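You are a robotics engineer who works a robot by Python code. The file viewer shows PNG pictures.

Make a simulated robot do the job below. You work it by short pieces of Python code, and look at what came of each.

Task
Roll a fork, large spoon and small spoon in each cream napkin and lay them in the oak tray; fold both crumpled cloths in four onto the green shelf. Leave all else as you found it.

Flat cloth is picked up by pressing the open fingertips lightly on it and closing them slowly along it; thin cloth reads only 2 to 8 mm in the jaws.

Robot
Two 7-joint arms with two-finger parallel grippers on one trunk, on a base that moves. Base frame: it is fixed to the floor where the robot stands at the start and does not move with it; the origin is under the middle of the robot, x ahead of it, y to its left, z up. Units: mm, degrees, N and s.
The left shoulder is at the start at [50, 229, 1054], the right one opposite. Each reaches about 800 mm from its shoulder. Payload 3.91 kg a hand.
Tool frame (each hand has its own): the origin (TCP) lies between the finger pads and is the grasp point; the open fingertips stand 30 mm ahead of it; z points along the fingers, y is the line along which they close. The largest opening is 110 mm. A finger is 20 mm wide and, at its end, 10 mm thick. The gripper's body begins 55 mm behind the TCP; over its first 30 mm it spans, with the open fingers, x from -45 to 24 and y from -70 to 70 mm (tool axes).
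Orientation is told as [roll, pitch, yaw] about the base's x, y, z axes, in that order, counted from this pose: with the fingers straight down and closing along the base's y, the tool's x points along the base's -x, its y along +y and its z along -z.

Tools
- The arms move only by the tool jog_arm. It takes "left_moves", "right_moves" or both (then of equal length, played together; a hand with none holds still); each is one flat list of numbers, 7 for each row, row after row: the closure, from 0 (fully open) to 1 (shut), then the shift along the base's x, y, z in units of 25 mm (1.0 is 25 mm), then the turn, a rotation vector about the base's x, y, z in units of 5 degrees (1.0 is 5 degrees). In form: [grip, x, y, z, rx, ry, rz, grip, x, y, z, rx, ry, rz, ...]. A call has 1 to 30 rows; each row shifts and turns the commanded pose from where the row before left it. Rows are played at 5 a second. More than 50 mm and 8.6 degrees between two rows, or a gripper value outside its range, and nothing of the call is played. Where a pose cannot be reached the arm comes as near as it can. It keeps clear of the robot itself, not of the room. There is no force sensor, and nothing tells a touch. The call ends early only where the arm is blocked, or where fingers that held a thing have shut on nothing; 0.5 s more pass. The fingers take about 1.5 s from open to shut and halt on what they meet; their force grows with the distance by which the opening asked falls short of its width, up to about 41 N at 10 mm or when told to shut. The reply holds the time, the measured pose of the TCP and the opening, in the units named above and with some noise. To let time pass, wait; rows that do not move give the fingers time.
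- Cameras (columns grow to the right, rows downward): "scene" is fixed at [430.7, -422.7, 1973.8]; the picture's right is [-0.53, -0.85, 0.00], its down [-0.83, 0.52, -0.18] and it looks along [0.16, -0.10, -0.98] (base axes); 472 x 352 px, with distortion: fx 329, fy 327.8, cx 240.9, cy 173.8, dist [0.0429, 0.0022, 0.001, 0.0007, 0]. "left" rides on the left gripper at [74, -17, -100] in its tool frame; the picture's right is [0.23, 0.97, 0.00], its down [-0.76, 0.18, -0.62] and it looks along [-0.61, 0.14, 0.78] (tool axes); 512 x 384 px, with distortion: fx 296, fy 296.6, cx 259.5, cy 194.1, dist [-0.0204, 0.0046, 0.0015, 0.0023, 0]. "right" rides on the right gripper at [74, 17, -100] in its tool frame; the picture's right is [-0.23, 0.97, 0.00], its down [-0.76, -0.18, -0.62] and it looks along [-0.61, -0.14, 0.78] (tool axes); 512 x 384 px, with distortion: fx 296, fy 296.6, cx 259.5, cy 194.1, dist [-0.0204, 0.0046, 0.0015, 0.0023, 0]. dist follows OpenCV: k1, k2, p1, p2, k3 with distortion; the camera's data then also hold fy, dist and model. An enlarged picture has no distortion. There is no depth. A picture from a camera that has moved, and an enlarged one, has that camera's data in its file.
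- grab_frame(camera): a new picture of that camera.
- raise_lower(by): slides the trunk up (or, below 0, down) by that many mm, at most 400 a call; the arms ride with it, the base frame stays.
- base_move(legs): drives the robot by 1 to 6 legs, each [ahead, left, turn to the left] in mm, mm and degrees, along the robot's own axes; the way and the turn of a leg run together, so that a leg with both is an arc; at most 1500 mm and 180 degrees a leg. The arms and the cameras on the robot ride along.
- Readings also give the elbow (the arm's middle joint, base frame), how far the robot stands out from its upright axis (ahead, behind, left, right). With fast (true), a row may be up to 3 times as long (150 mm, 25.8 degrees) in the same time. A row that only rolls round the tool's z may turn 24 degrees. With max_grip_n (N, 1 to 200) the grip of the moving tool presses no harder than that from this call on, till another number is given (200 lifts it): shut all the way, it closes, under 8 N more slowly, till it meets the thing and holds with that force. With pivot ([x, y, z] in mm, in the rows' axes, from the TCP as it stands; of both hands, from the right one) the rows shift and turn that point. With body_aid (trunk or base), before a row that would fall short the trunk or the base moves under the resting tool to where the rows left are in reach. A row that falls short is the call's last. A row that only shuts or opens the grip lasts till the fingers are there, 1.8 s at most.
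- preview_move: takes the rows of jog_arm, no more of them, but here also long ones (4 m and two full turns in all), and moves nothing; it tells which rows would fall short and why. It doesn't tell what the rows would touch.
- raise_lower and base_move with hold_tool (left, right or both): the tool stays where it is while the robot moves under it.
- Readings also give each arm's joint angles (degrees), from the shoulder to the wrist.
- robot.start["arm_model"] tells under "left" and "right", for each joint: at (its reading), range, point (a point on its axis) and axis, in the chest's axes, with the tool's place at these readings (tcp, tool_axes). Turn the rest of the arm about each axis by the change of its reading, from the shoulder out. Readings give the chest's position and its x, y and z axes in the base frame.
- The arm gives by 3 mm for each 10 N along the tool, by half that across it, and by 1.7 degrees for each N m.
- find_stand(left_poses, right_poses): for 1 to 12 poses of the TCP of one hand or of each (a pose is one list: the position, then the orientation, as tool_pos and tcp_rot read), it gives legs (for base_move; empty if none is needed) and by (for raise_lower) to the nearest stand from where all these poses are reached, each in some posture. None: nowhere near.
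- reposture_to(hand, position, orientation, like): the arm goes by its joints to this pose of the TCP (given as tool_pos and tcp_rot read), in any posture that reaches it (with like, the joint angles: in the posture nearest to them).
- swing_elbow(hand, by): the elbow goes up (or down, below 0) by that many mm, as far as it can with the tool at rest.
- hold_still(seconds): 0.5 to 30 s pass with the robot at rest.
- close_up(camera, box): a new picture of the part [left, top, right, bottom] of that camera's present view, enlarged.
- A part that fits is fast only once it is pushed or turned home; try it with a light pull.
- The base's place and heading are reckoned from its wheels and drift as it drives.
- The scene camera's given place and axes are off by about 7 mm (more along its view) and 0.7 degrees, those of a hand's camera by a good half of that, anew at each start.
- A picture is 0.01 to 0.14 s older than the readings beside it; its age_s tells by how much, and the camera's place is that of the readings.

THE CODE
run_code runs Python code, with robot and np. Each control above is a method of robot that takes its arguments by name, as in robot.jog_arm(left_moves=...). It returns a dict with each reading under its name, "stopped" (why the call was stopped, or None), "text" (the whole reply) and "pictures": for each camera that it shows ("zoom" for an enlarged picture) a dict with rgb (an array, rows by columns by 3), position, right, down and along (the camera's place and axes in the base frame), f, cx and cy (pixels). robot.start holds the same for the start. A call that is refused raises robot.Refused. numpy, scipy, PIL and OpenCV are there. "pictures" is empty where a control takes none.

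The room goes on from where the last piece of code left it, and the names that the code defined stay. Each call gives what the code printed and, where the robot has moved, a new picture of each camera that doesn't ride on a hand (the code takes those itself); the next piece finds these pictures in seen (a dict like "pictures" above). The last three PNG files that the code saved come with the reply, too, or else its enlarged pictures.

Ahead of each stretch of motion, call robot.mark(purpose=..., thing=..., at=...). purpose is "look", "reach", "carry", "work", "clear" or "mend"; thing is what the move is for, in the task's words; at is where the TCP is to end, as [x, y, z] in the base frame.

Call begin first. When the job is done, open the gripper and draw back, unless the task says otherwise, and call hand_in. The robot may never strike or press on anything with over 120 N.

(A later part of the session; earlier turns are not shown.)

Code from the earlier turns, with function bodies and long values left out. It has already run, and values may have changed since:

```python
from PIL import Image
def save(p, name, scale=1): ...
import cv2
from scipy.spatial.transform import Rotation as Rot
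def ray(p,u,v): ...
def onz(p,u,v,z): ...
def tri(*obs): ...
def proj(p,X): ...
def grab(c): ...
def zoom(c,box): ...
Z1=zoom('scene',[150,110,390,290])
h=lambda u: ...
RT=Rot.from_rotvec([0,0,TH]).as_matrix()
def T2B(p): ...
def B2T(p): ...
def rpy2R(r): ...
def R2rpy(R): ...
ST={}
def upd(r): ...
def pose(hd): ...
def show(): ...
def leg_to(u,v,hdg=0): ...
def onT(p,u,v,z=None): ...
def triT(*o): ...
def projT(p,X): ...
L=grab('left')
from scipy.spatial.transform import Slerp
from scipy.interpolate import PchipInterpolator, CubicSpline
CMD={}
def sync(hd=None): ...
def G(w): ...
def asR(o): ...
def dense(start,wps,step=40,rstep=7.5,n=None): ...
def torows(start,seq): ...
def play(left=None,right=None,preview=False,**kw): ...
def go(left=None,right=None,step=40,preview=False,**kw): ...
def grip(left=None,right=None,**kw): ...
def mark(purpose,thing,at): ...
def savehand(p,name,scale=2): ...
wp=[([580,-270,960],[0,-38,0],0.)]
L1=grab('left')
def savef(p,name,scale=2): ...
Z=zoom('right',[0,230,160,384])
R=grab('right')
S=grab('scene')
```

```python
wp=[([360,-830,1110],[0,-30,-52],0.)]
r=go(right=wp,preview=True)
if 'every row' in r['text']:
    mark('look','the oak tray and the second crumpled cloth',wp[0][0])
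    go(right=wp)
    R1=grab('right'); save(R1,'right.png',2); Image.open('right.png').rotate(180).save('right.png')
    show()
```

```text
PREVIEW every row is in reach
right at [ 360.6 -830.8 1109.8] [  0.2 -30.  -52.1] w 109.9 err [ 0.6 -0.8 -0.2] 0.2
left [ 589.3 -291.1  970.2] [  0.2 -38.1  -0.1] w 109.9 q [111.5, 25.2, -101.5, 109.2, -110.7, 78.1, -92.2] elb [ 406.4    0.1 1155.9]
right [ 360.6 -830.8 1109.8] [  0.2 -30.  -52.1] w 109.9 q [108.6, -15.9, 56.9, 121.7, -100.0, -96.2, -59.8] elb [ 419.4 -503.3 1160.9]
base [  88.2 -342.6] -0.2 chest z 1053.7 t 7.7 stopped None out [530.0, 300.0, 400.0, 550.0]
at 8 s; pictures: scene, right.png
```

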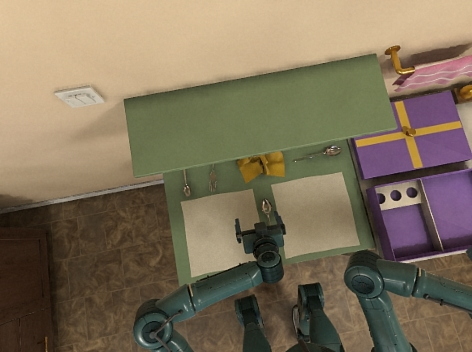

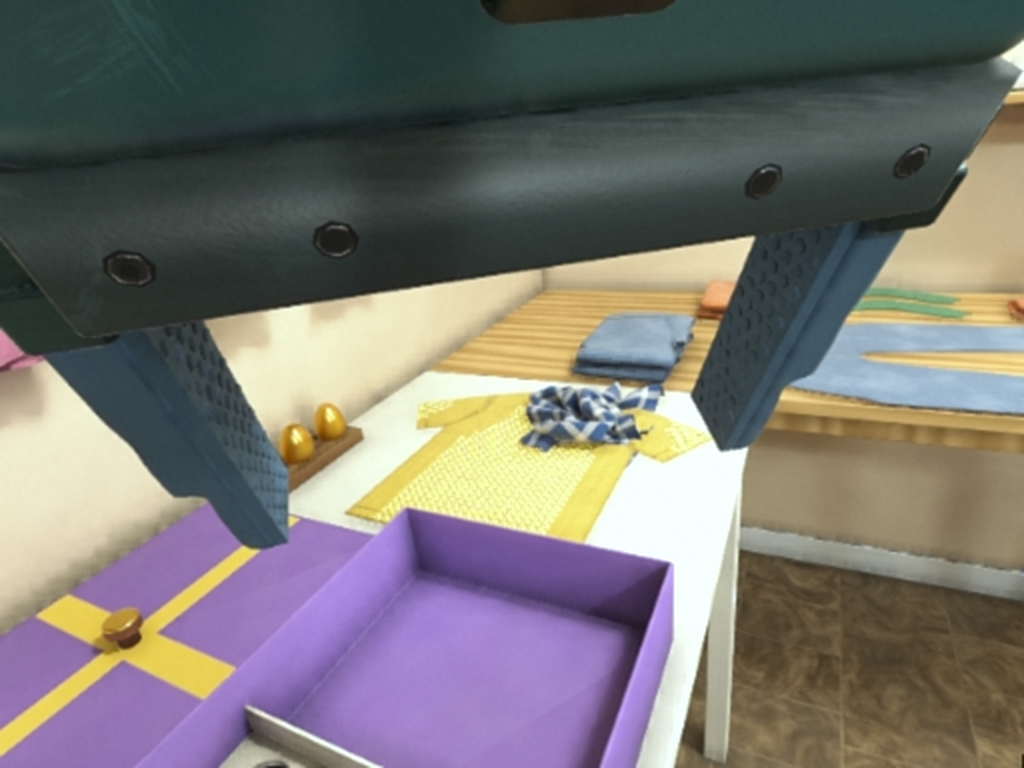

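```python
def saver(p,name,scale=2):
    save(p,name,scale); Image.open(name).rotate(180).save(name)
ZB0=zoom('right',[140,130,310,230]); saver(ZB0,'z1.png')
wp=[([300,-860,1130],[0,-33,-120],0.)]
r=go(right=wp,preview=True)
if 'every row' in r['text']:
    mark('look','the oak tray',wp[0][0])
    go(right=wp)
    R2=grab('right'); saver(R2,'right.png')
    show()
```

```text
PREVIEW every row is in reach
right at [ 300.  -860.9 1130.1] [   0.1  -33.  -120.5] w 109.9 err [ 0.  -0.9  0.1] 0.5
left [ 589.6 -290.9  970. ] [  0.1 -38.   -0.1] w 109.9 q [111.4, 25.2, -101.5, 109.2, -110.7, 78.1, -92.2] elb [ 406.4    0.1 1155.9]
right [ 300.  -860.9 1130.1] [   0.1  -33.  -120.5] w 109.9 q [94.8, -4.6, 45.2, 111.4, -116.8, -95.9, 1.9] elb [ 443.  -561.7 1094.1]
base [  88.2 -342.5] -0.2 chest z 1053.7 t 10.1 stopped None out [530.0, 300.0, 400.0, 570.0]
at 10 s; pictures: scene, z1.png, right.png
```

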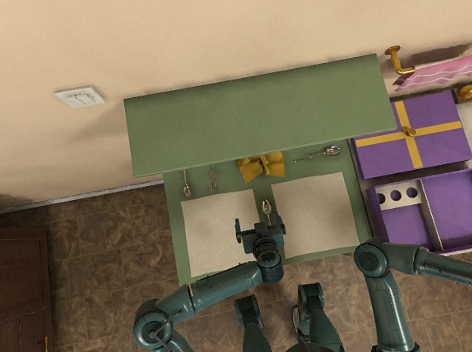

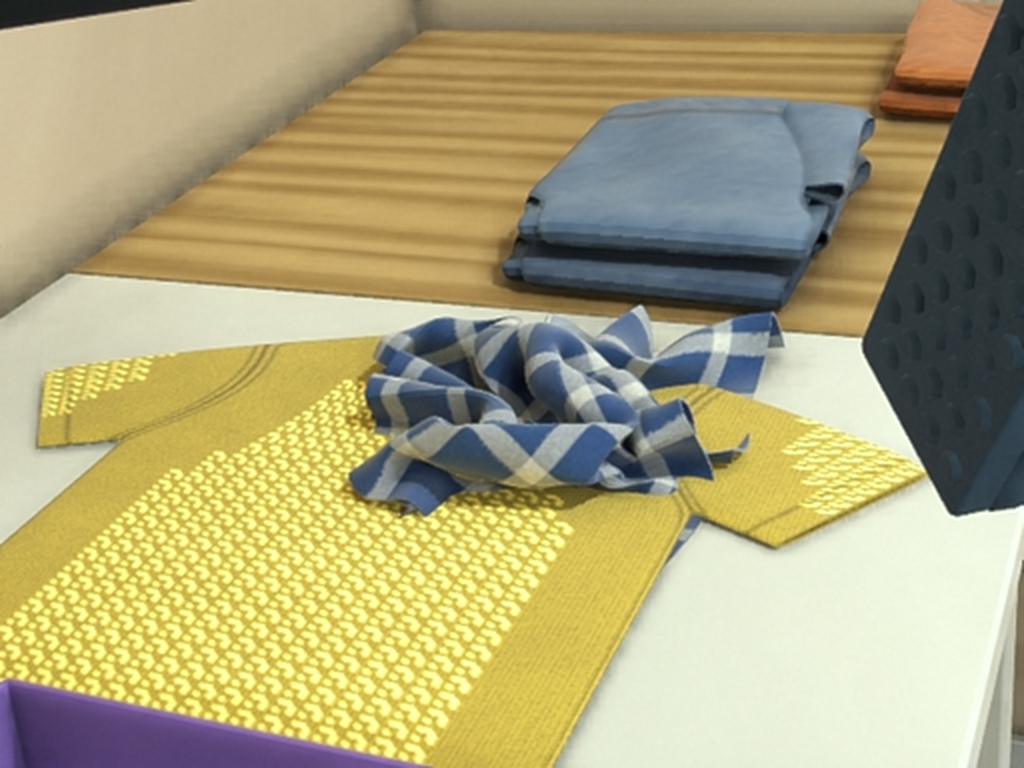

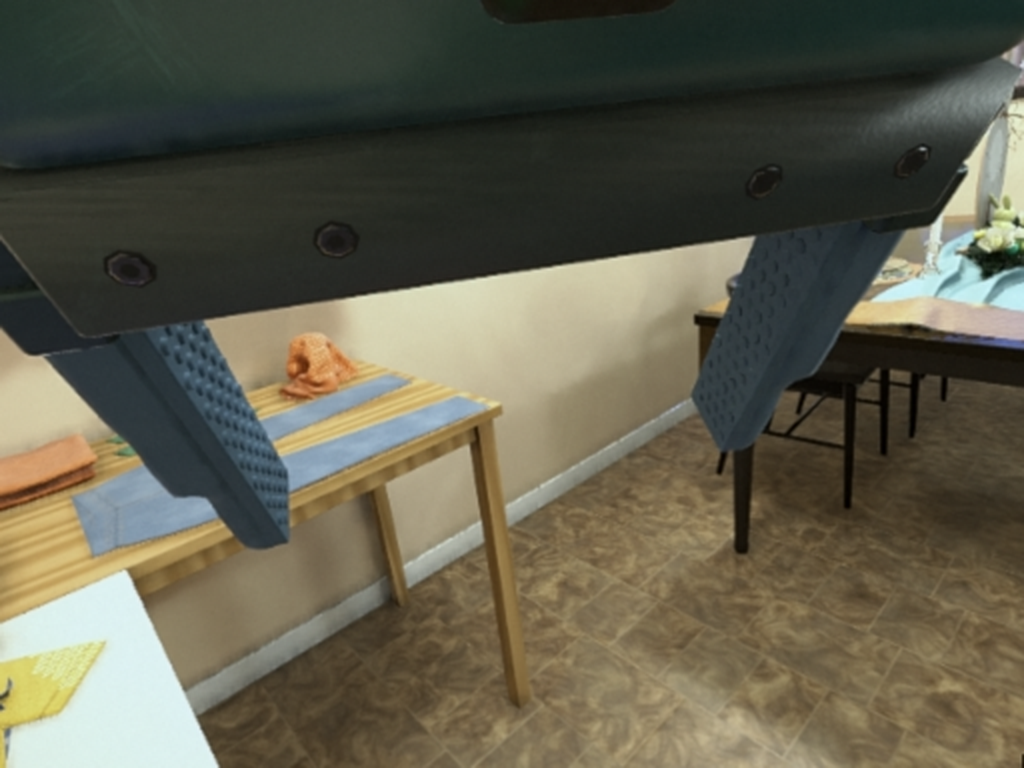

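```python
Z=zoom('right',[290,150,400,240]); saver(Z,'z1.png')
Z=zoom('right',[0,190,170,360]); saver(Z,'z2.png')
Z=zoom('left',[100,0,300,150]); saver(Z,'z3.png')
hr=lambda x,y:(511-h(x),383-h(y))
print('orange',onT(R2,*hr(318,385)),'wood table corner',onT(R2,*hr(502,403)),'leg',onT(R2,*hr(520,704),0),onT(R2,*hr(402,604),0),'dining leg',onT(R2,*hr(742,552),0))
print('blue',onT(R1,*hr(590,425)),onT(R1,*hr(530,445)),onT(R1,*hr(660,400)))
```

```text
orange [ -114.8 -2047.4   770. ] wood table corner [ -269.9 -1578.5   770. ] leg [ -244.7 -1632.8     0. ] [ -247.7 -2159.8     0. ] dining leg [-1074.8 -1520.8     0. ]
blue [  571.2 -1438.9   770. ] [  631.5 -1364.2   770. ] [  495.3 -1540.    770. ]
at 10 s; pictures: z1.png, z2.png, z3.png
```

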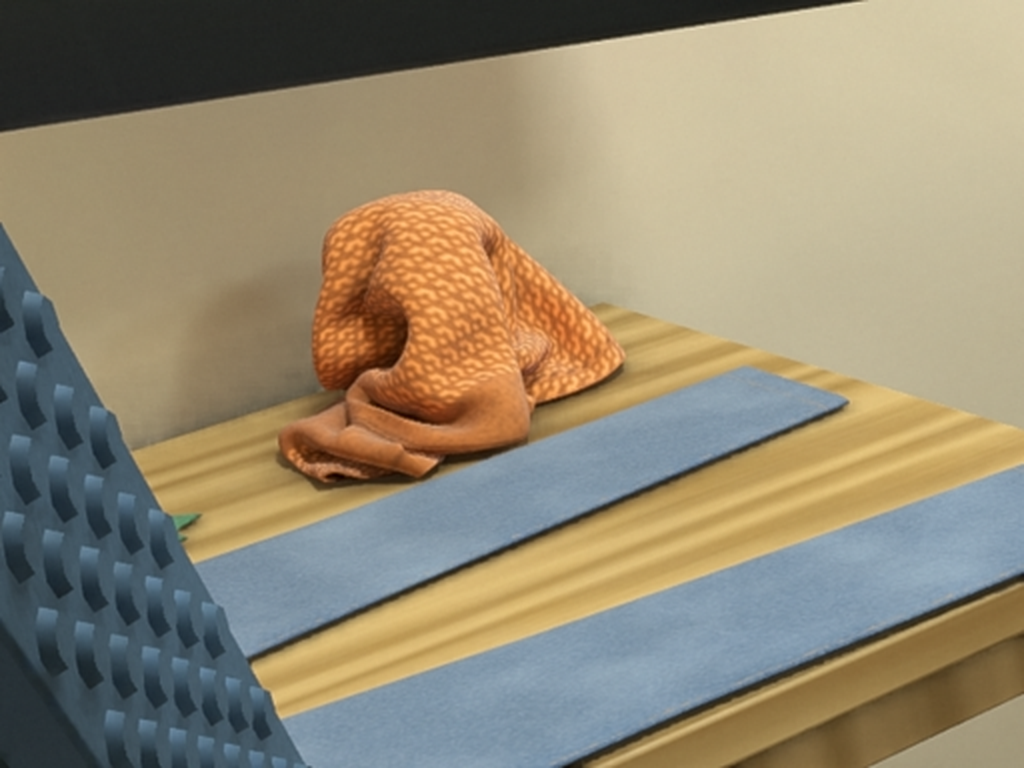

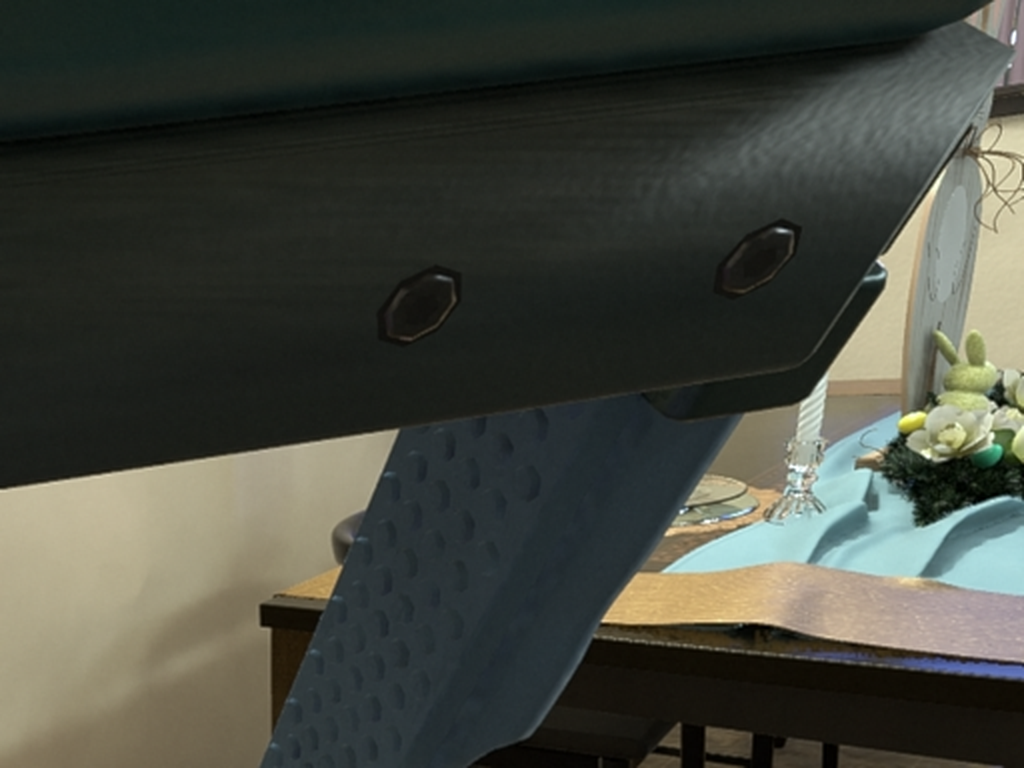

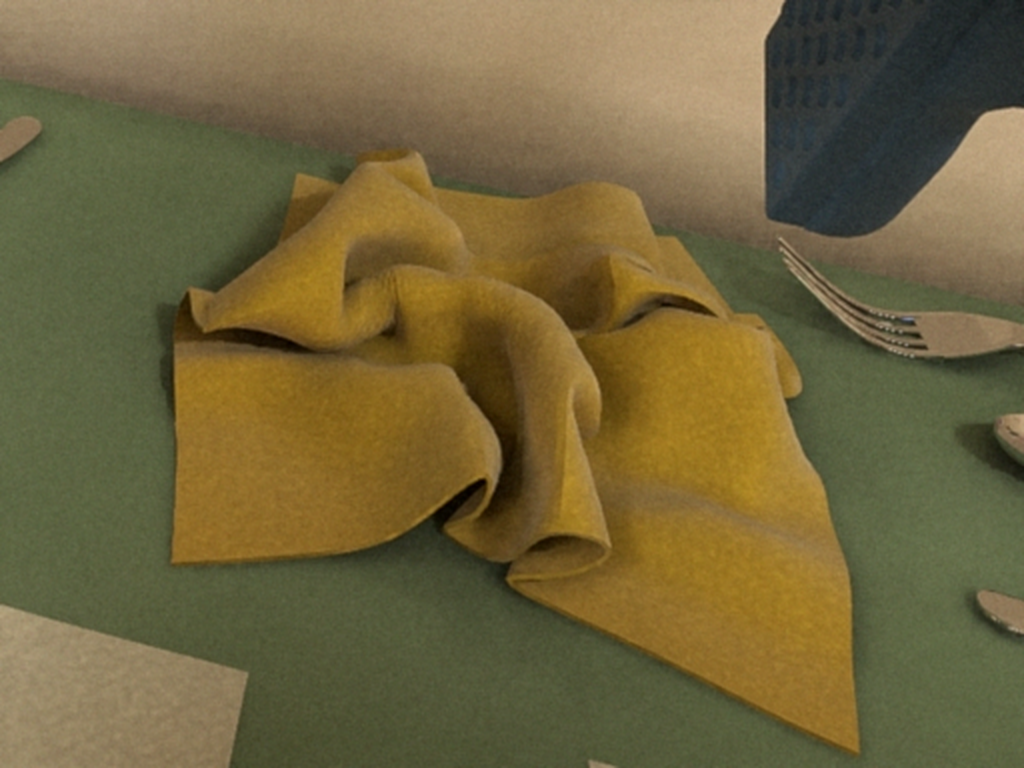

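```python
wp=[([590,-250,1020],[0,-60,0],0.)]
r=go(left=wp,preview=True)
if 'every row' in r['text']:
    mark('look','the oak tray',wp[0][0])
    go(left=wp)
    L2=grab('left'); saver(L2,'left.png')
    show()
```

```text
PREVIEW every row is in reach
left at [ 589.1 -250.2 1019.6] [ -0.1 -60.   -0.2] w 109.9 err [-0.9 -0.2 -0.4] 0.3
left [ 589.1 -250.2 1019.6] [ -0.1 -60.   -0.2] w 109.9 q [116.9, 33.8, -105.8, 123.4, -132.7, 79.2, -82.2] elb [ 378.2   42.8 1170.8]
right [ 299.9 -860.8 1130.1] [   0.1  -33.  -120.3] w 109.9 q [94.8, -4.7, 45.2, 111.5, -116.7, -95.8, 1.7] elb [ 443.9 -561.3 1094.9]
base [  88.2 -342.5] -0.2 chest z 1054.2 t 11.2 stopped None out [530.0, 300.0, 450.0, 570.0]
at 11 s; pictures: scene, left.png
```

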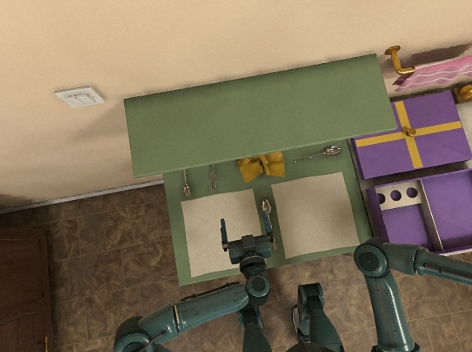

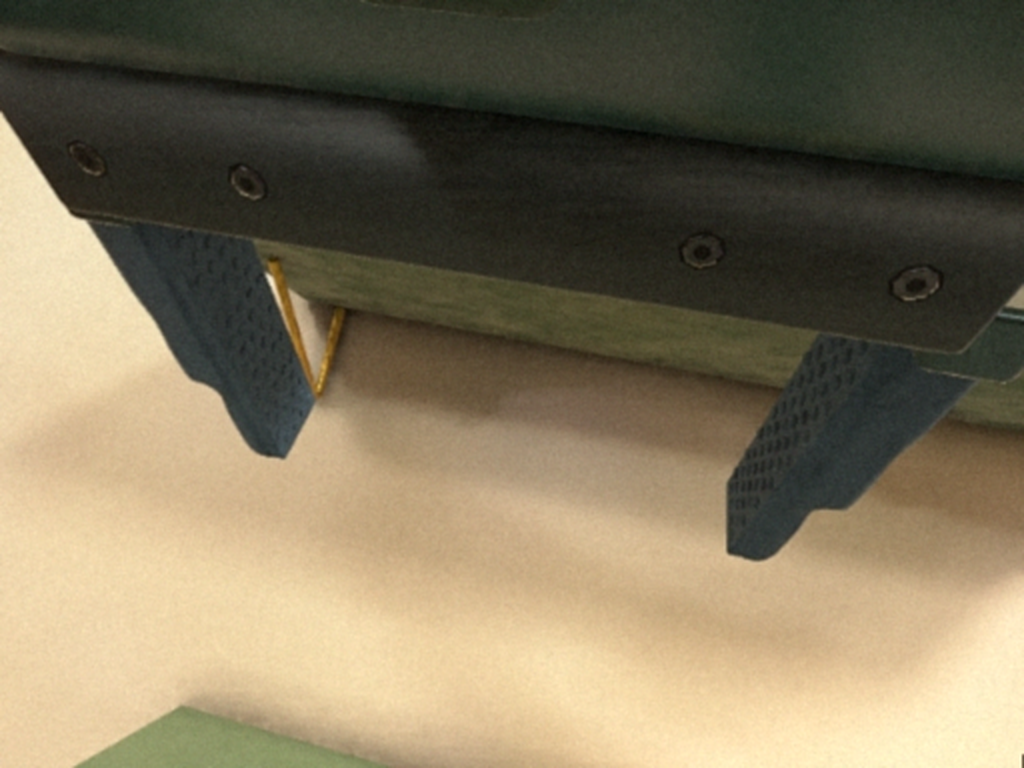

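```python
wl=[([380,130,1150],[0,-42,105],0.)]
wr=[([330,-850,1330],[0,-45,-85],0.)]
r=go(left=wl,right=wr,preview=True)
```

```text
PREVIEW left hand would fall short: row 12, 13, 14, 15 (row 12: joint 1, 6 at its end (1 is at the shoulder); short by 7.0 mm and 1.0 degrees; another posture of the arm reaches the last pose; with body_aid the robot looks for a place from which the rows are in reach)
at 11 s; pictures: scene
```

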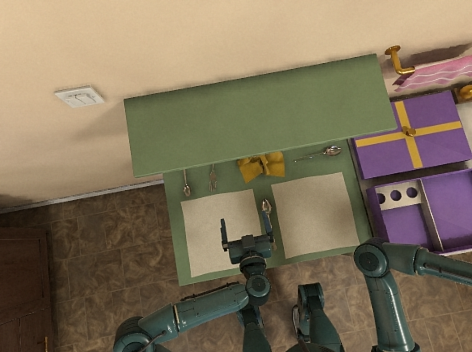

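```python
for wl in ([([520,60,1080],[0,-45,45],0.),([380,290,1120],[0,-42,105],0.)],[([540,60,1060],[0,-40,45],0.),([400,320,1100],[0,-40,100],0.)]):
    r=go(left=wl,right=wr,preview=True)
    if 'every row' in r['text']:
        mark('look','the oak tray',wl[-1][0])
        go(left=wl,right=wr)
        L3=grab('left'); saver(L3,'left.png'); R3=grab('right'); saver(R3,'right.png'); show()
        break
```

```text
PREVIEW left hand would fall short: row 14, 15, 16, 17 (row 14: joint 1, 6 at its end (1 is at the shoulder); short by 21.0 mm and 4.0 degrees; another posture of the arm reaches the last pose; with body_aid the robot looks for a place from which the rows are in reach)
PREVIEW left hand would fall short: row 15, 16 (row 15: joint 1, 6 at its end (1 is at the shoulder); short by 21.0 mm and 4.0 degrees; another posture of the arm reaches the last pose; with body_aid the robot looks for a place from which the rows are in reach)
at 11 s; pictures: scene
```

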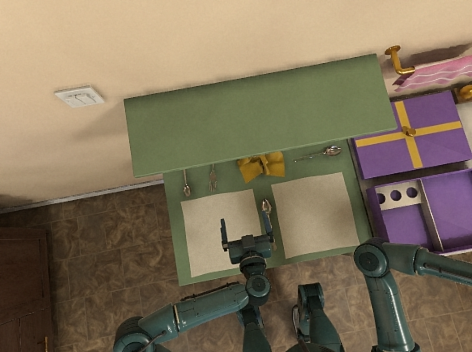

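```python
AM=robot.start['arm_model']
def fk(hd,q,full=False):
    m=AM[hd]; R=np.eye(3); t=np.zeros(3); pts=[];axs=[]
    for i in range(7):
        a=np.array(m['axis'][i]);a/=np.linalg.norm(a); c=np.array(m['point'][i])
        pts.append(R@c+t); axs.append(R@a)
        Q=Rot.from_rotvec(a*np.radians(q[i]-m['at'][i])).as_matrix()
        t=t+R@(c-Q@c); R=R@Q
    p=R@np.array(m['tcp'])+t; Rt=R@np.array(m['tool_axes']).T
    return (p,Rt,np.array(pts),np.array(axs)) if full else (p,Rt)
def chest():
    return B2T(ST['chest position']), RT.T@np.array(ST['chest axes']).T
for hd in('left','right'):
    c,C=chest(); p,R=fk(hd,ST[hd+'_joint angles']); print(c+C@p,R2rpy(C@R),pose(hd)[0])
for wl in ([([400,200,1050],[0,-35,95],0.)],[([450,150,1000],[0,-38,90],0.)],[([400,250,1000],[0,-38,100],0.)],[([500,150,1100],[0,-35,85],0.)]):
    r=go(left=wl,preview=True)
```

```text
[ 589.4 -250.1 1020. ] [ -0.2 -60.1  -0.1] [ 589.1 -250.2 1019.6]
[ 300.2 -860.5 1129.9] [   0.1  -33.1 -120.2] [ 299.9 -860.8 1130.1]
PREVIEW left hand would fall short: row 11, 12, 13 (row 11: joint 1, 3, 6 at its end (1 is at the shoulder); short by 4.0 mm and 1.0 degrees; another posture of the arm reaches the last pose; with body_aid the robot looks for a place from which the rows are in reach)
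PREVIEW every row is in reach
PREVIEW left hand would fall short: row 12, 13, 14 (row 12: joint 3, 6 at its end (1 is at the shoulder); short by 17.0 mm and 3.0 degrees; another posture of the arm reaches the last pose; with body_aid the robot looks for a place from which the rows are in reach)
PREVIEW every row is in reach
at 11 s; pictures: scene
```

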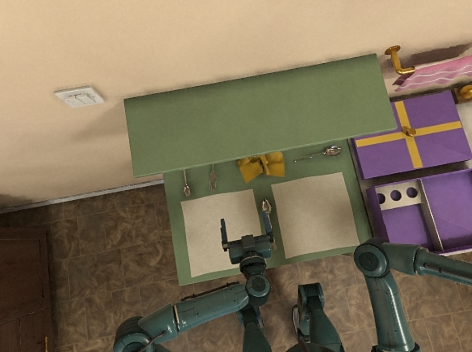

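```python
wr=[([330,-870,1330],[0,-45,-88],0.)]
r=go(right=wr,preview=True)
if 'every row' in r['text']:
    mark('look','the oak tray',wr[-1][0])
    go(right=wr)
    R3=grab('right'); saver(R3,'right.png'); show()
```

```text
PREVIEW every row is in reach
right at [ 329.6 -870.3 1330.2] [  0.  -44.8 -87.9] w 109.9 err [-0.4 -0.3  0.2] 0.2
left [ 589.4 -250.4 1020. ] [ -0.  -59.9  -0.2] w 109.9 q [117.0, 33.7, -105.6, 123.2, -132.3, 79.3, -82.5] elb [ 378.8   41.9 1171. ]
right [ 329.6 -870.3 1330.2] [  0.  -44.8 -87.9] w 109.9 q [122.1, -4.7, 38.2, 83.4, -113.8, -96.6, -17.4] elb [ 389.6 -558.9 1231. ]
base [  88.2 -342.5] -0.2 chest z 1053.2 t 12.9 stopped None out [530.0, 300.0, 450.0, 560.0]
at 13 s; pictures: scene, right.png
```

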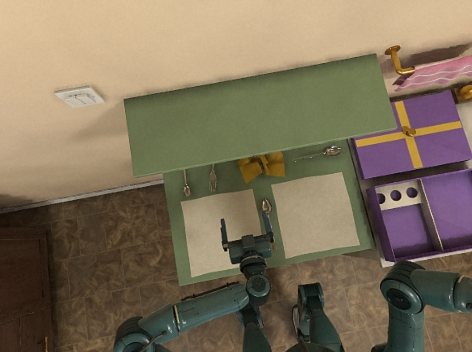

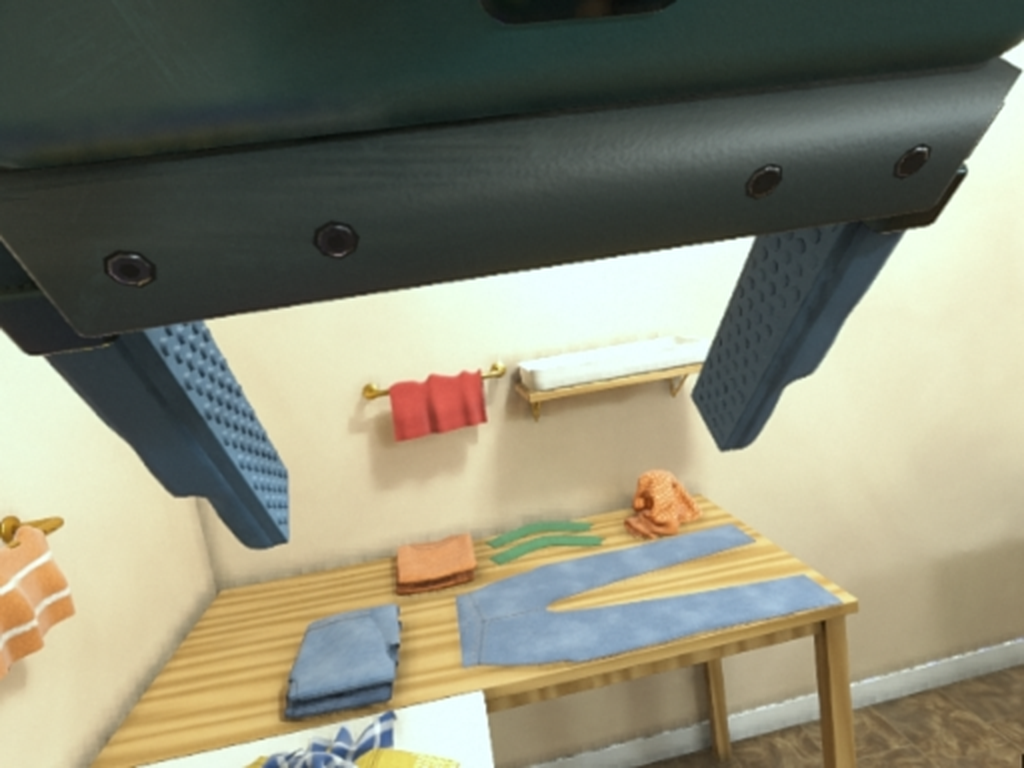

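```python
for wr in ([([250,-900,1300],[0,-33,-185],0.)],[([200,-950,1250],[0,-30,-180],0.)],[([150,-950,1200],[0,-30,-175],0.)]):
    r=go(right=wr,preview=True)
    if 'every row' in r['text']:
        mark('look','the oak tray',wr[-1][0])
        go(right=wr)
        R4=grab('right'); saver(R4,'right.png'); show()
        break
```

```text
PREVIEW right hand would fall short: row 13, 14 (row 13: joint 5, 6 at its end (1 is at the shoulder); short by 2.0 mm and 4.0 degrees; the last pose is in reach with the trunk moved by 50.0 mm; with body_aid the robot looks for a place from which the rows are in reach)
PREVIEW every row is in reach
right at [ 201.3 -950.  1249. ] [  -0.1  -30.  -179.9] w 109.9 err [ 1.3 -0.  -1. ] 0.1
left [ 589.5 -250.4 1020. ] [ -0.  -59.9  -0.2] w 109.9 q [117.0, 33.7, -105.7, 123.2, -132.3, 79.2, -82.4] elb [ 378.8   41.9 1171. ]
right [ 201.3 -950.  1249. ] [  -0.1  -30.  -179.9] w 109.9 q [124.8, 27.3, 41.6, 60.8, -139.0, -115.4, 54.8] elb [ 348.3 -726.3 1220. ]
base [  88.2 -342.5] -0.2 chest z 1053.5 t 16.1 stopped None out [530.0, 300.0, 450.0, 680.0]
at 16 s; pictures: scene, right.png
```

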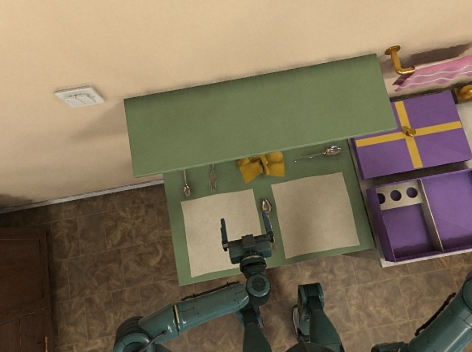

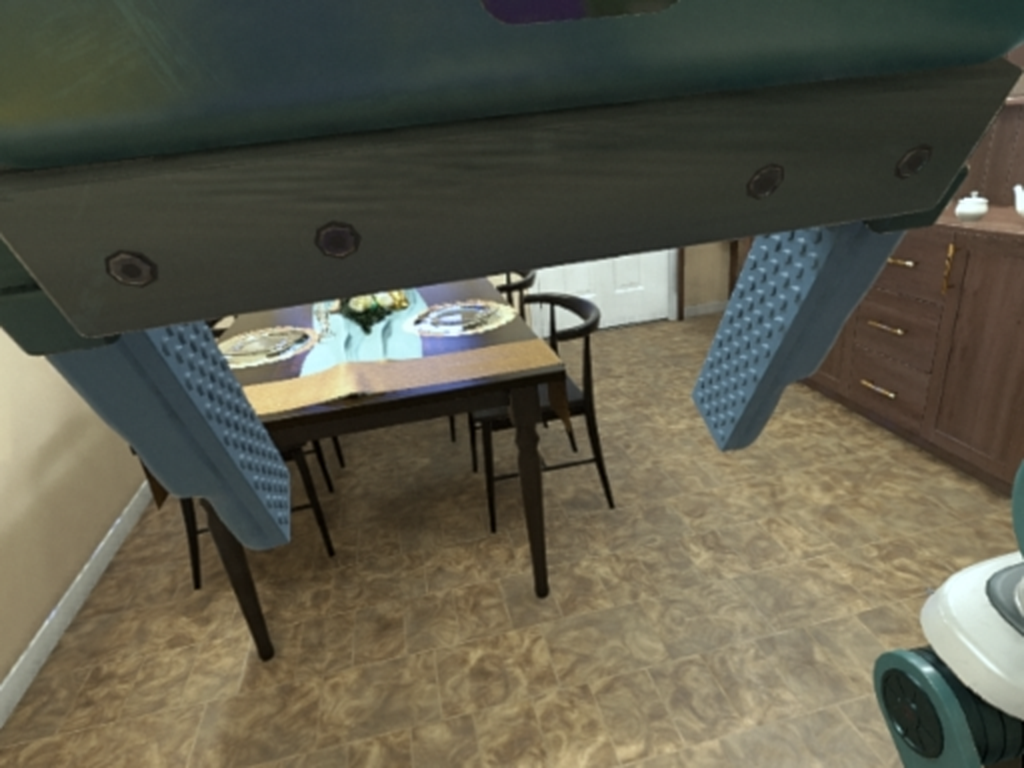

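```python
Z=zoom('right',[0,220,180,370]); saver(Z,'z1.png')
Z=zoom('right',[220,150,420,270]); saver(Z,'z2.png')
Z=zoom('scene',[420,70,472,130]); save(Z,'z3.png',2)
print('sideboard',onT(R4,*hr(1010,490),0),onT(R4,*hr(810,385),0),'door',onT(R4,*hr(680,320),0),'table leg',onT(R4,*hr(542,595),0),onT(R4,*hr(265,657),0))
```

```text
sideboard [-1038.4   945.9     0. ] [-2053.9   929.2     0. ] door [-3335.8   876.4     0. ] table leg [-1085.2  -713.9     0. ] [-1096.5 -1539.3     0. ]
at 16 s; pictures: z1.png, z2.png, z3.png
```

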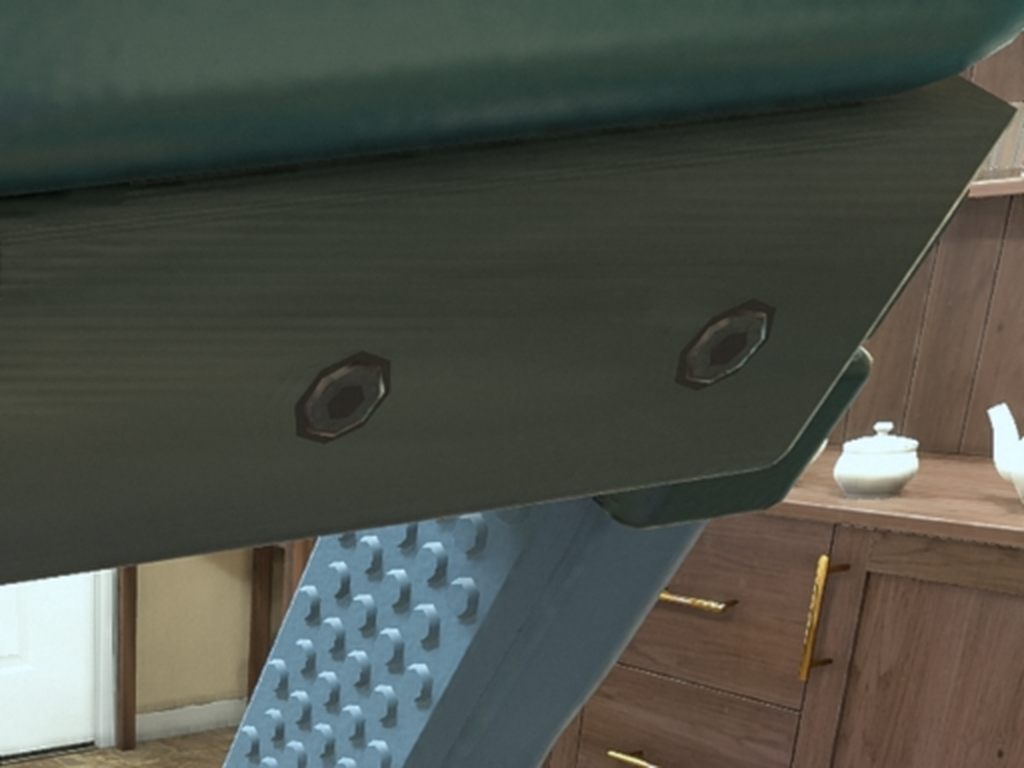

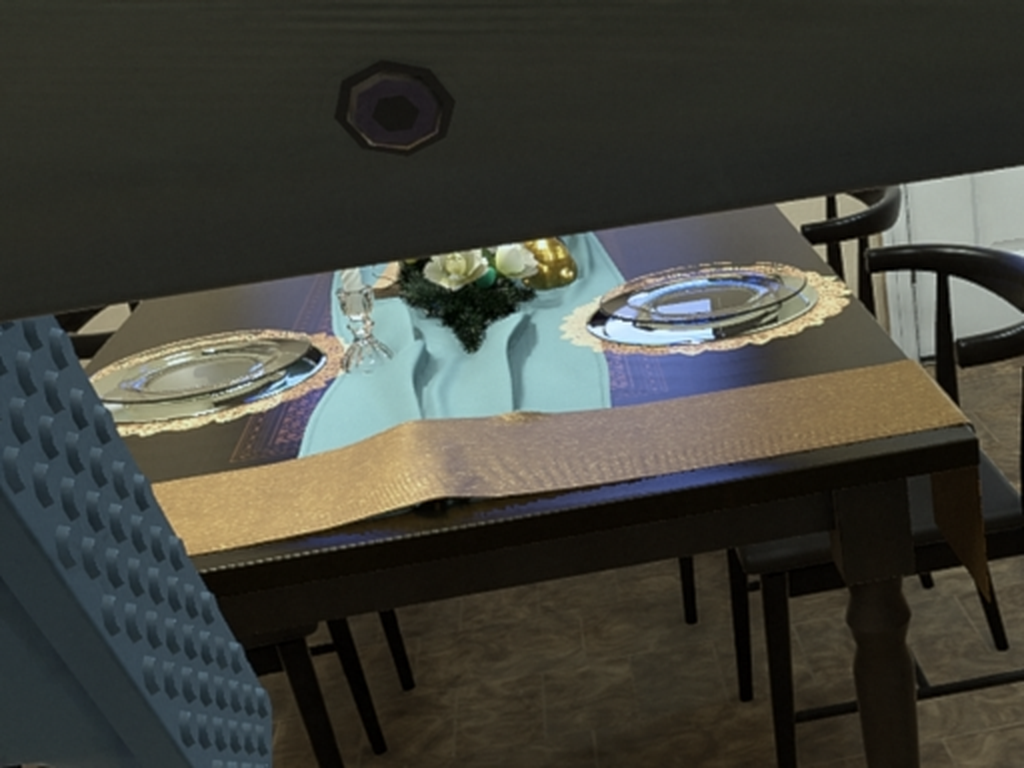

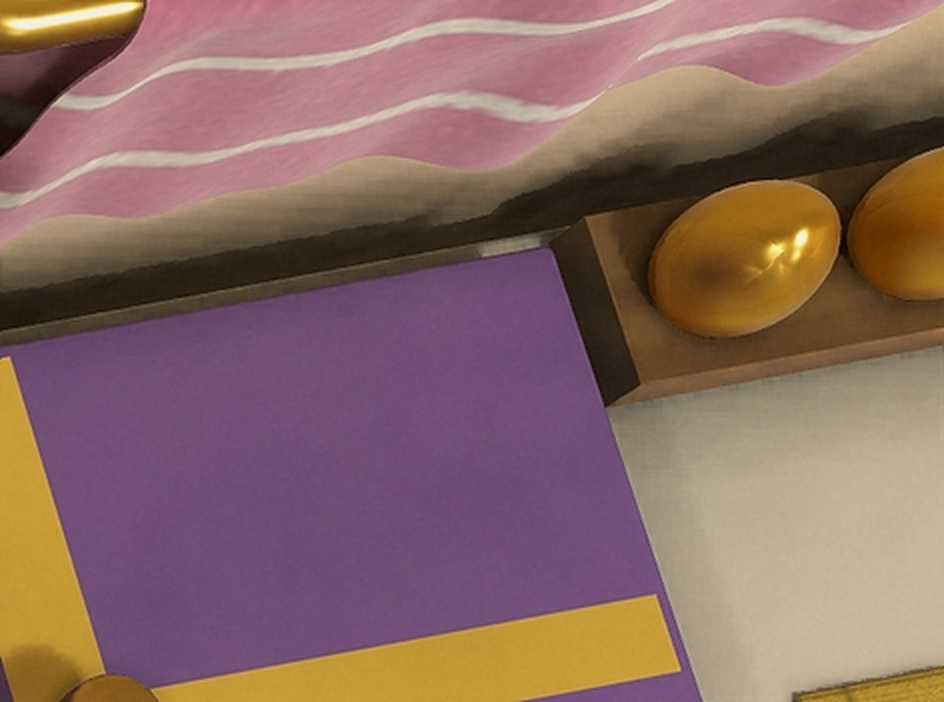

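```python
wr=[([380,-830,1130],[0,-20,-80],0.),([560,-600,1000],[0,-15,0],0.)]
for wl in ([([500,150,1120],[0,-32,100],0.)],[([520,130,1100],[0,-30,100],0.)],[([520,130,1100],[0,-30,92],0.)],[([500,150,1100],[0,-35,85],0.)]):
    r=go(left=wl,right=wr,preview=True)
    if 'every row' in r['text']:
        mark('look','the oak tray',wl[-1][0])
        go(left=wl,right=wr)
        L3=grab('left'); saver(L3,'left.png'); R5=grab('right'); saver(R5,'right.png'); show()
        break
```

```text
PREVIEW right hand would fall short: row 20, 21, 22, 23, 24, 25 (row 20: joint 2, 6 at its end (1 is at the shoulder); short by 21.0 mm and 5.0 degrees; another posture of the arm reaches the last pose; with body_aid the robot looks for a place from which the rows are in reach)
PREVIEW right hand would fall short: row 20, 21, 22, 23, 24, 25 (row 20: joint 2, 6 at its end (1 is at the shoulder); short by 21.0 mm and 5.0 degrees; another posture of the arm reaches the last pose; with body_aid the robot looks for a place from which the rows are in reach)
PREVIEW right hand would fall short: row 20, 21, 22, 23, 24, 25 (row 20: joint 2, 6 at its end (1 is at the shoulder); short by 21.0 mm and 5.0 degrees; another posture of the arm reaches the last pose; with body_aid the robot looks for a place from which the rows are in reach)
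PREVIEW right hand would fall short: row 20, 21, 22, 23, 24, 25 (row 20: joint 2, 6 at its end (1 is at the shoulder); short by 21.0 mm and 5.0 degrees; another posture of the arm reaches the last pose; with body_aid the robot looks for a place from which the rows are in reach)
at 16 s; pictures: scene
```

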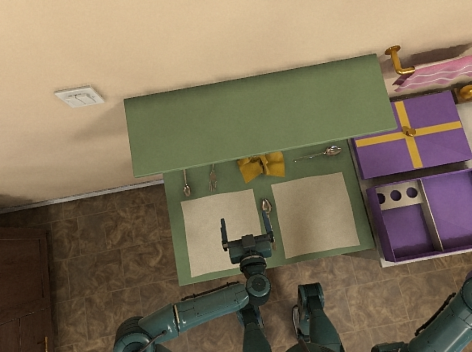

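```python
from scipy.optimize import least_squares
def ik(hd,p,R,q0,wq=0.02,c=None):
    cc,C=chest() if c is None else (np.array(c,float),np.eye(3))
    pl=C.T@(np.array(p,float)-cc); Rl=C.T@asR(R); rg=np.array(AM[hd]['range'])
    q0=np.clip(np.array(q0,float),rg[:,0]+1.1,rg[:,1]-1.1)
    def f(q):
        a,b=fk(hd,q); return np.r_[a-pl,5*Rot.from_matrix(b@Rl.T).as_rotvec(degrees=True),wq*(q-q0)]
    s=least_squares(f,q0,bounds=(rg[:,0]+1,rg[:,1]-1))
    return s.x,np.linalg.norm(s.fun[:6]),cc+C@fk(hd,s.x,True)[2][3]
print(ik('right',[560,-600,1000],[0,-15,0],[100,30,90,90,-90,-90,-90]))
print(ik('right',[560,-600,1000],[0,-15,0],[100,30,90,90,90,90,90]))
print(ik('right',[560,-600,1000],[0,-15,0],[100,30,90,90,90,-90,90]))
for wl in ([([500,150,1120],[0,-32,100],0.)],[([520,130,1100],[0,-30,100],0.)],[([520,130,1100],[0,-30,92],0.)],[([500,150,1100],[0,-35,85],0.)]):
    r=go(left=wl,preview=True)
    if 'every row' in r['text']:
        mark('look','the oak tray',wl[-1][0])
        go(left=wl)
        L3=grab('left'); saver(L3,'left.png'); show()
        break
```

```text
(array([ 148.9,  -22. ,  146. ,  101.8, -129.2,  -58.3,  -46.5]), np.float64(32.52342182763761), array([ 300.6, -466.1, 1294.6]))
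(array([148.9, -22. , 146. , 101.8,  50.8,  58.3, 133.5]), np.float64(32.45328634225182), array([ 300.5, -466.1, 1294.7]))
(array([  77.2,   48.2,  -48. ,  106.2,   77. , -114. ,   48.4]), np.float64(0.017723427006815725), array([ 350.5, -793.3, 1018.3]))
PREVIEW every row is in reach
left at [ 499.   150.2 1119.8] [ -0.2 -32.1 100. ] w 109.9 err [-1.   0.2 -0.2] 0.2
left [ 499.   150.2 1119.8] [ -0.2 -32.1 100. ] w 109.9 q [152.3, 55.8, -136.5, 86.5, -90.9, 115.2, -69.8] elb [ 235.3  134.1 1211. ]
right [ 201.2 -950.1 1249. ] [   0.   -30.  -179.9] w 109.9 q [124.8, 27.3, 41.6, 60.8, -138.9, -115.4, 54.7] elb [ 348.3 -726.3 1220. ]
base [  88.3 -342.6] -0.2 chest z 1053.5 t 19.4 stopped None out [490.0, 300.0, 550.0, 680.0]
at 19 s; pictures: scene, left.png
```

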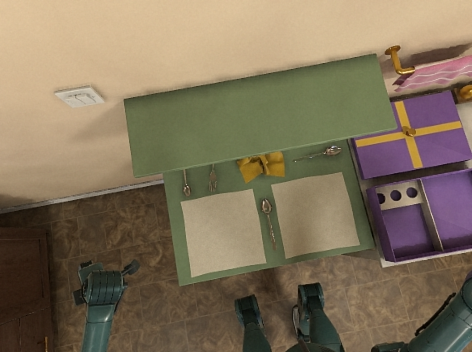

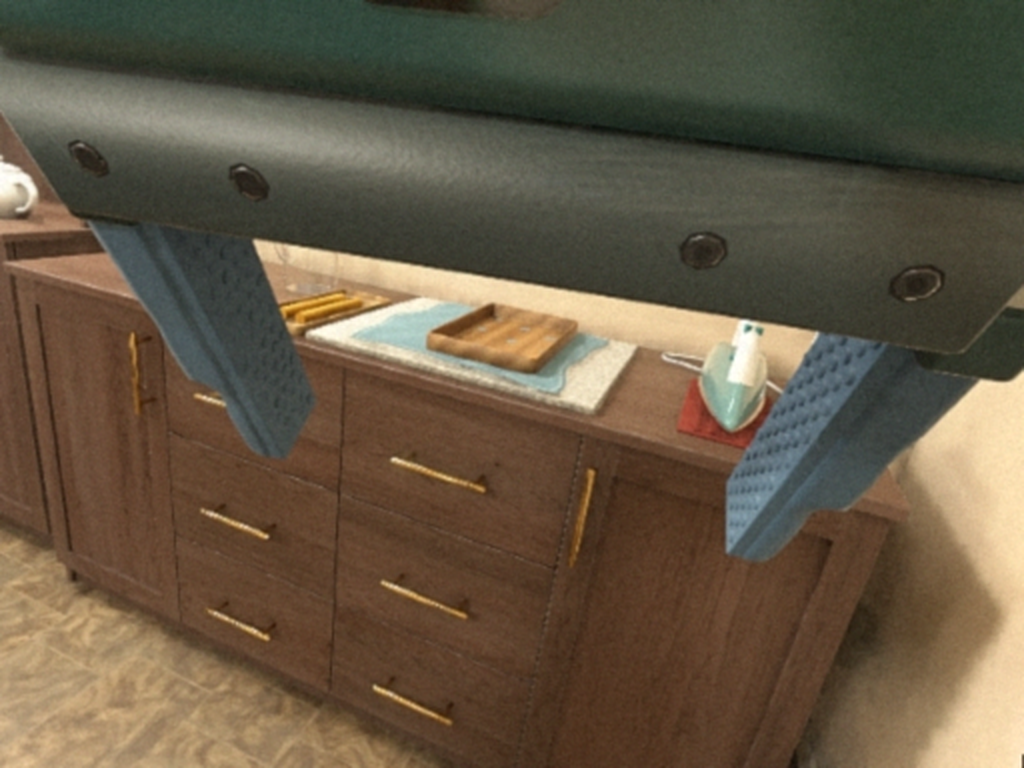

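```python
ZTR=zoom('left',[190,160,370,260]); saver(ZTR,'z1.png')
Z=zoom('left',[290,190,420,280]); saver(Z,'z2.png')
S1=grab('scene')
def onv(p,u,v,val):
    o,d=ray(p,u,v);o=B2T(o);d=B2T(d); return o+d*(val-o[1])/d[1]
print('foot',onT(L3,*hr(73,582),0), onT(L3,*hr(800,767),0))
for vv in (860,880,900): print(vv,onv(L3,*hr(908,512),vv),onv(L3,*hr(5,262),vv),onv(L3,*hr(595,415),vv))
```

```text
foot [-844.3  861.5    0. ] [ 963.4 1190.2    0. ]
860 [839.3 860.  807.9] [-901.6  860.   830.1] [412.5 860.  830.3]
880 [846.7 880.  799.2] [-936.7  880.   821.9] [409.5 880.  822.1]
900 [854.1 900.  790.4] [-971.7  900.   813.7] [406.4 900.  814. ]
at 19 s; pictures: z1.png, z2.png
```

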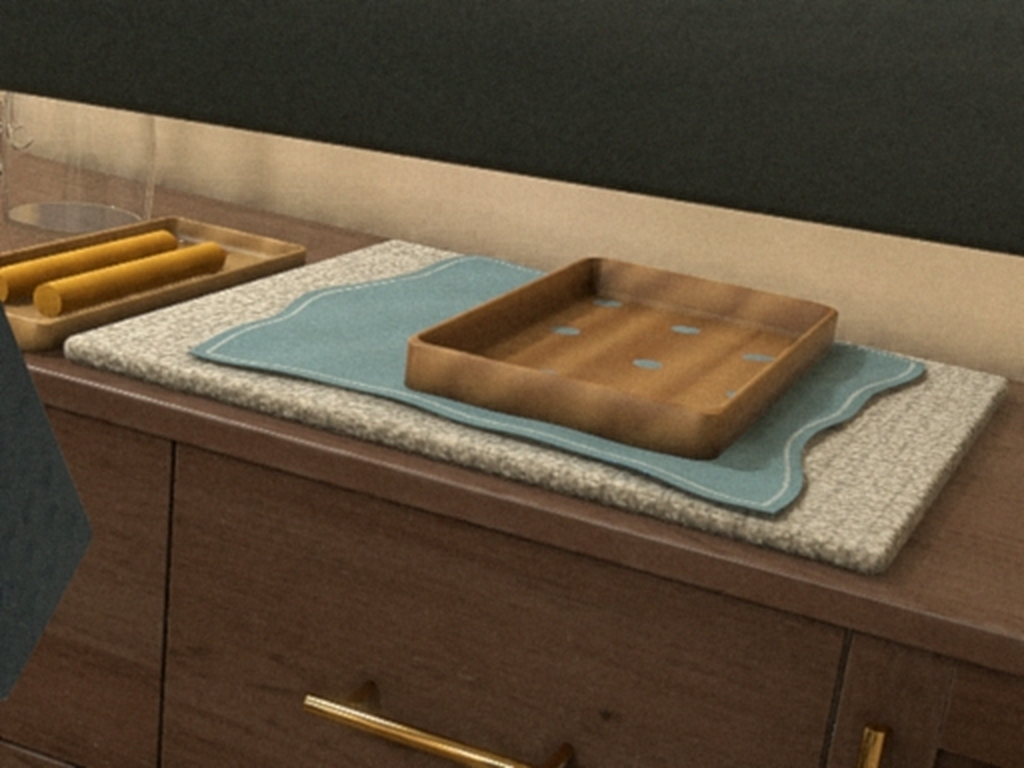

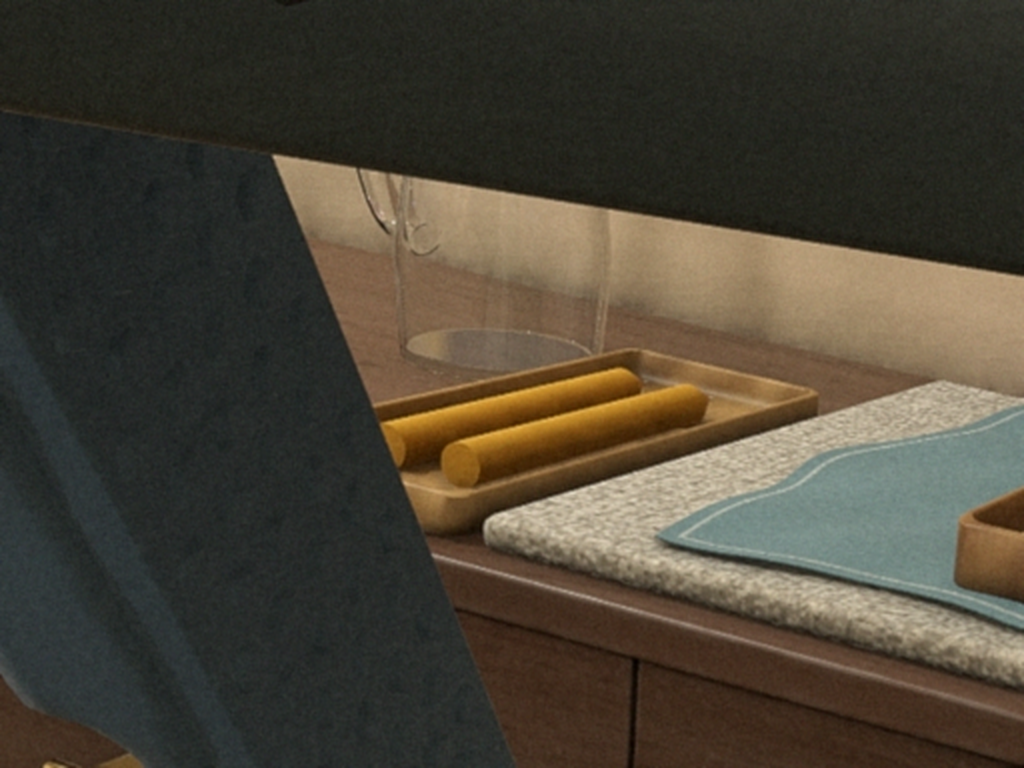

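```python
for zb in (815,835):
    a=onT(ZTR,*hr(408,387),zb); b=onT(ZTR,*hr(715,458),zb); print(a,b)
    top=onv(ZTR,*hr(715,412),b[1]); print(top)
    print([onT(ZTR,*hr(*x),top[2]) for x in [(410,340),(715,412),(837,310),(592,258)]])
print('mat',[onT(ZTR,*hr(*x),830) for x in [(66,340),(885,555),(1005,378),(392,240)]])
def ortho(p,u0,u1,v0,v1,z,s=2.,grid=50,name=None):
    """top view: up=+u, left=+v"""
    H=int((u1-u0)*s);W=int((v1-v0)*s)
    uu=u1-(np.arange(H)+.5)/s; vv=v1-(np.arange(W)+.5)/s
    U,V=np.meshgrid(uu,vv,indexing='ij'); X=np.stack([U,V,np.full_like(U,z)],-1).reshape(-1,3)@RT.T-np.array(p['position'])
    c=np.stack([X@p['right'],X@p['down'],X@p['along']],1); x=c[:,0]/c[:,2];y=c[:,1]/c[:,2]
    if 'dist' in p:
        k1,k2,p1,p2,k3=p['dist']; r2=x*x+y*y; k=1+k1*r2+k2*r2*r2
        x,y=x*k+2*p1*x*y+p2*(r2+2*x*x), y*k+p1*(r2+2*y*y)+2*p2*x*y
    mx=(x*p['f']+p['cx']);my=(y*p.get('fy',p['f'])+p['cy']); mx[c[:,2]<=0]=-1
    im=cv2.remap(np.asarray(p['rgb']).astype(np.uint8),mx.reshape(H,W).astype(np.float32),my.reshape(H,W).astype(np.float32),cv2.INTER_CUBIC)
    if grid:
        ov=im.copy()
        for g in range(int(np.ceil(u0/grid))*grid,int(u1)+1,grid):
            yy=int((u1-g)*s); cv2.line(ov,(0,yy),(W,yy),(0,255,255),1)
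        for g in range(int(np.ceil(v0/grid))*grid,int(v1)+1,grid):
            xx=int((v1-g)*s); cv2.line(ov,(xx,0),(xx,H),(0,255,255),1)
        im=cv2.addWeighted(im,.7,ov,.3,0)
        for g in range(int(np.ceil(u0/grid))*grid,int(u1)+1,grid): cv2.putText(im,str(g),(2,int((u1-g)*s)-2),0,.42,(255,255,255),1)
        for g in range(int(np.ceil(v0/grid))*grid,int(v1)+1,grid): cv2.putText(im,str(g),(int((v1-g)*s)+2,H-4),0,.42,(255,255,255),1)
    if name: Image.fromarray(im).save(name)
    return im
ortho(L1,680,950,-700,20,772,1.6,name='o1.png'); ortho(Z1,420,950,-710,20,772,1.5,name='o2.png');
ortho(L,420,800,-600,0,772,1.5,name='o3.png');
```

```text
[  49.6 1011.5  815. ] [ 266.4 1019.2  815. ]
[ 261.9 1019.2  845. ]
[array([  44.1, 1019.6,  845. ]), array([ 261.9, 1019.2,  845. ]), array([ 257.6, 1349.8,  845. ]), array([  41.8, 1350.6,  845. ])]
[ 77.4 956.1 835. ] [281.8 963.3 835. ]
[277.6 963.3 863.3]
[array([ 72.2, 963.7, 863.3]), array([277.6, 963.3, 863.3]), array([ 273.6, 1275. ,  863.3]), array([  70.1, 1275.8,  863.3])]
mat [array([-142.2,  902. ,  830. ]), array([404.5, 890.5, 830. ]), array([ 403.9, 1309.6,  830. ]), array([-135.2, 1325.9,  830. ])]
at 19 s; pictures: o1.png, o2.png, o3.png
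```

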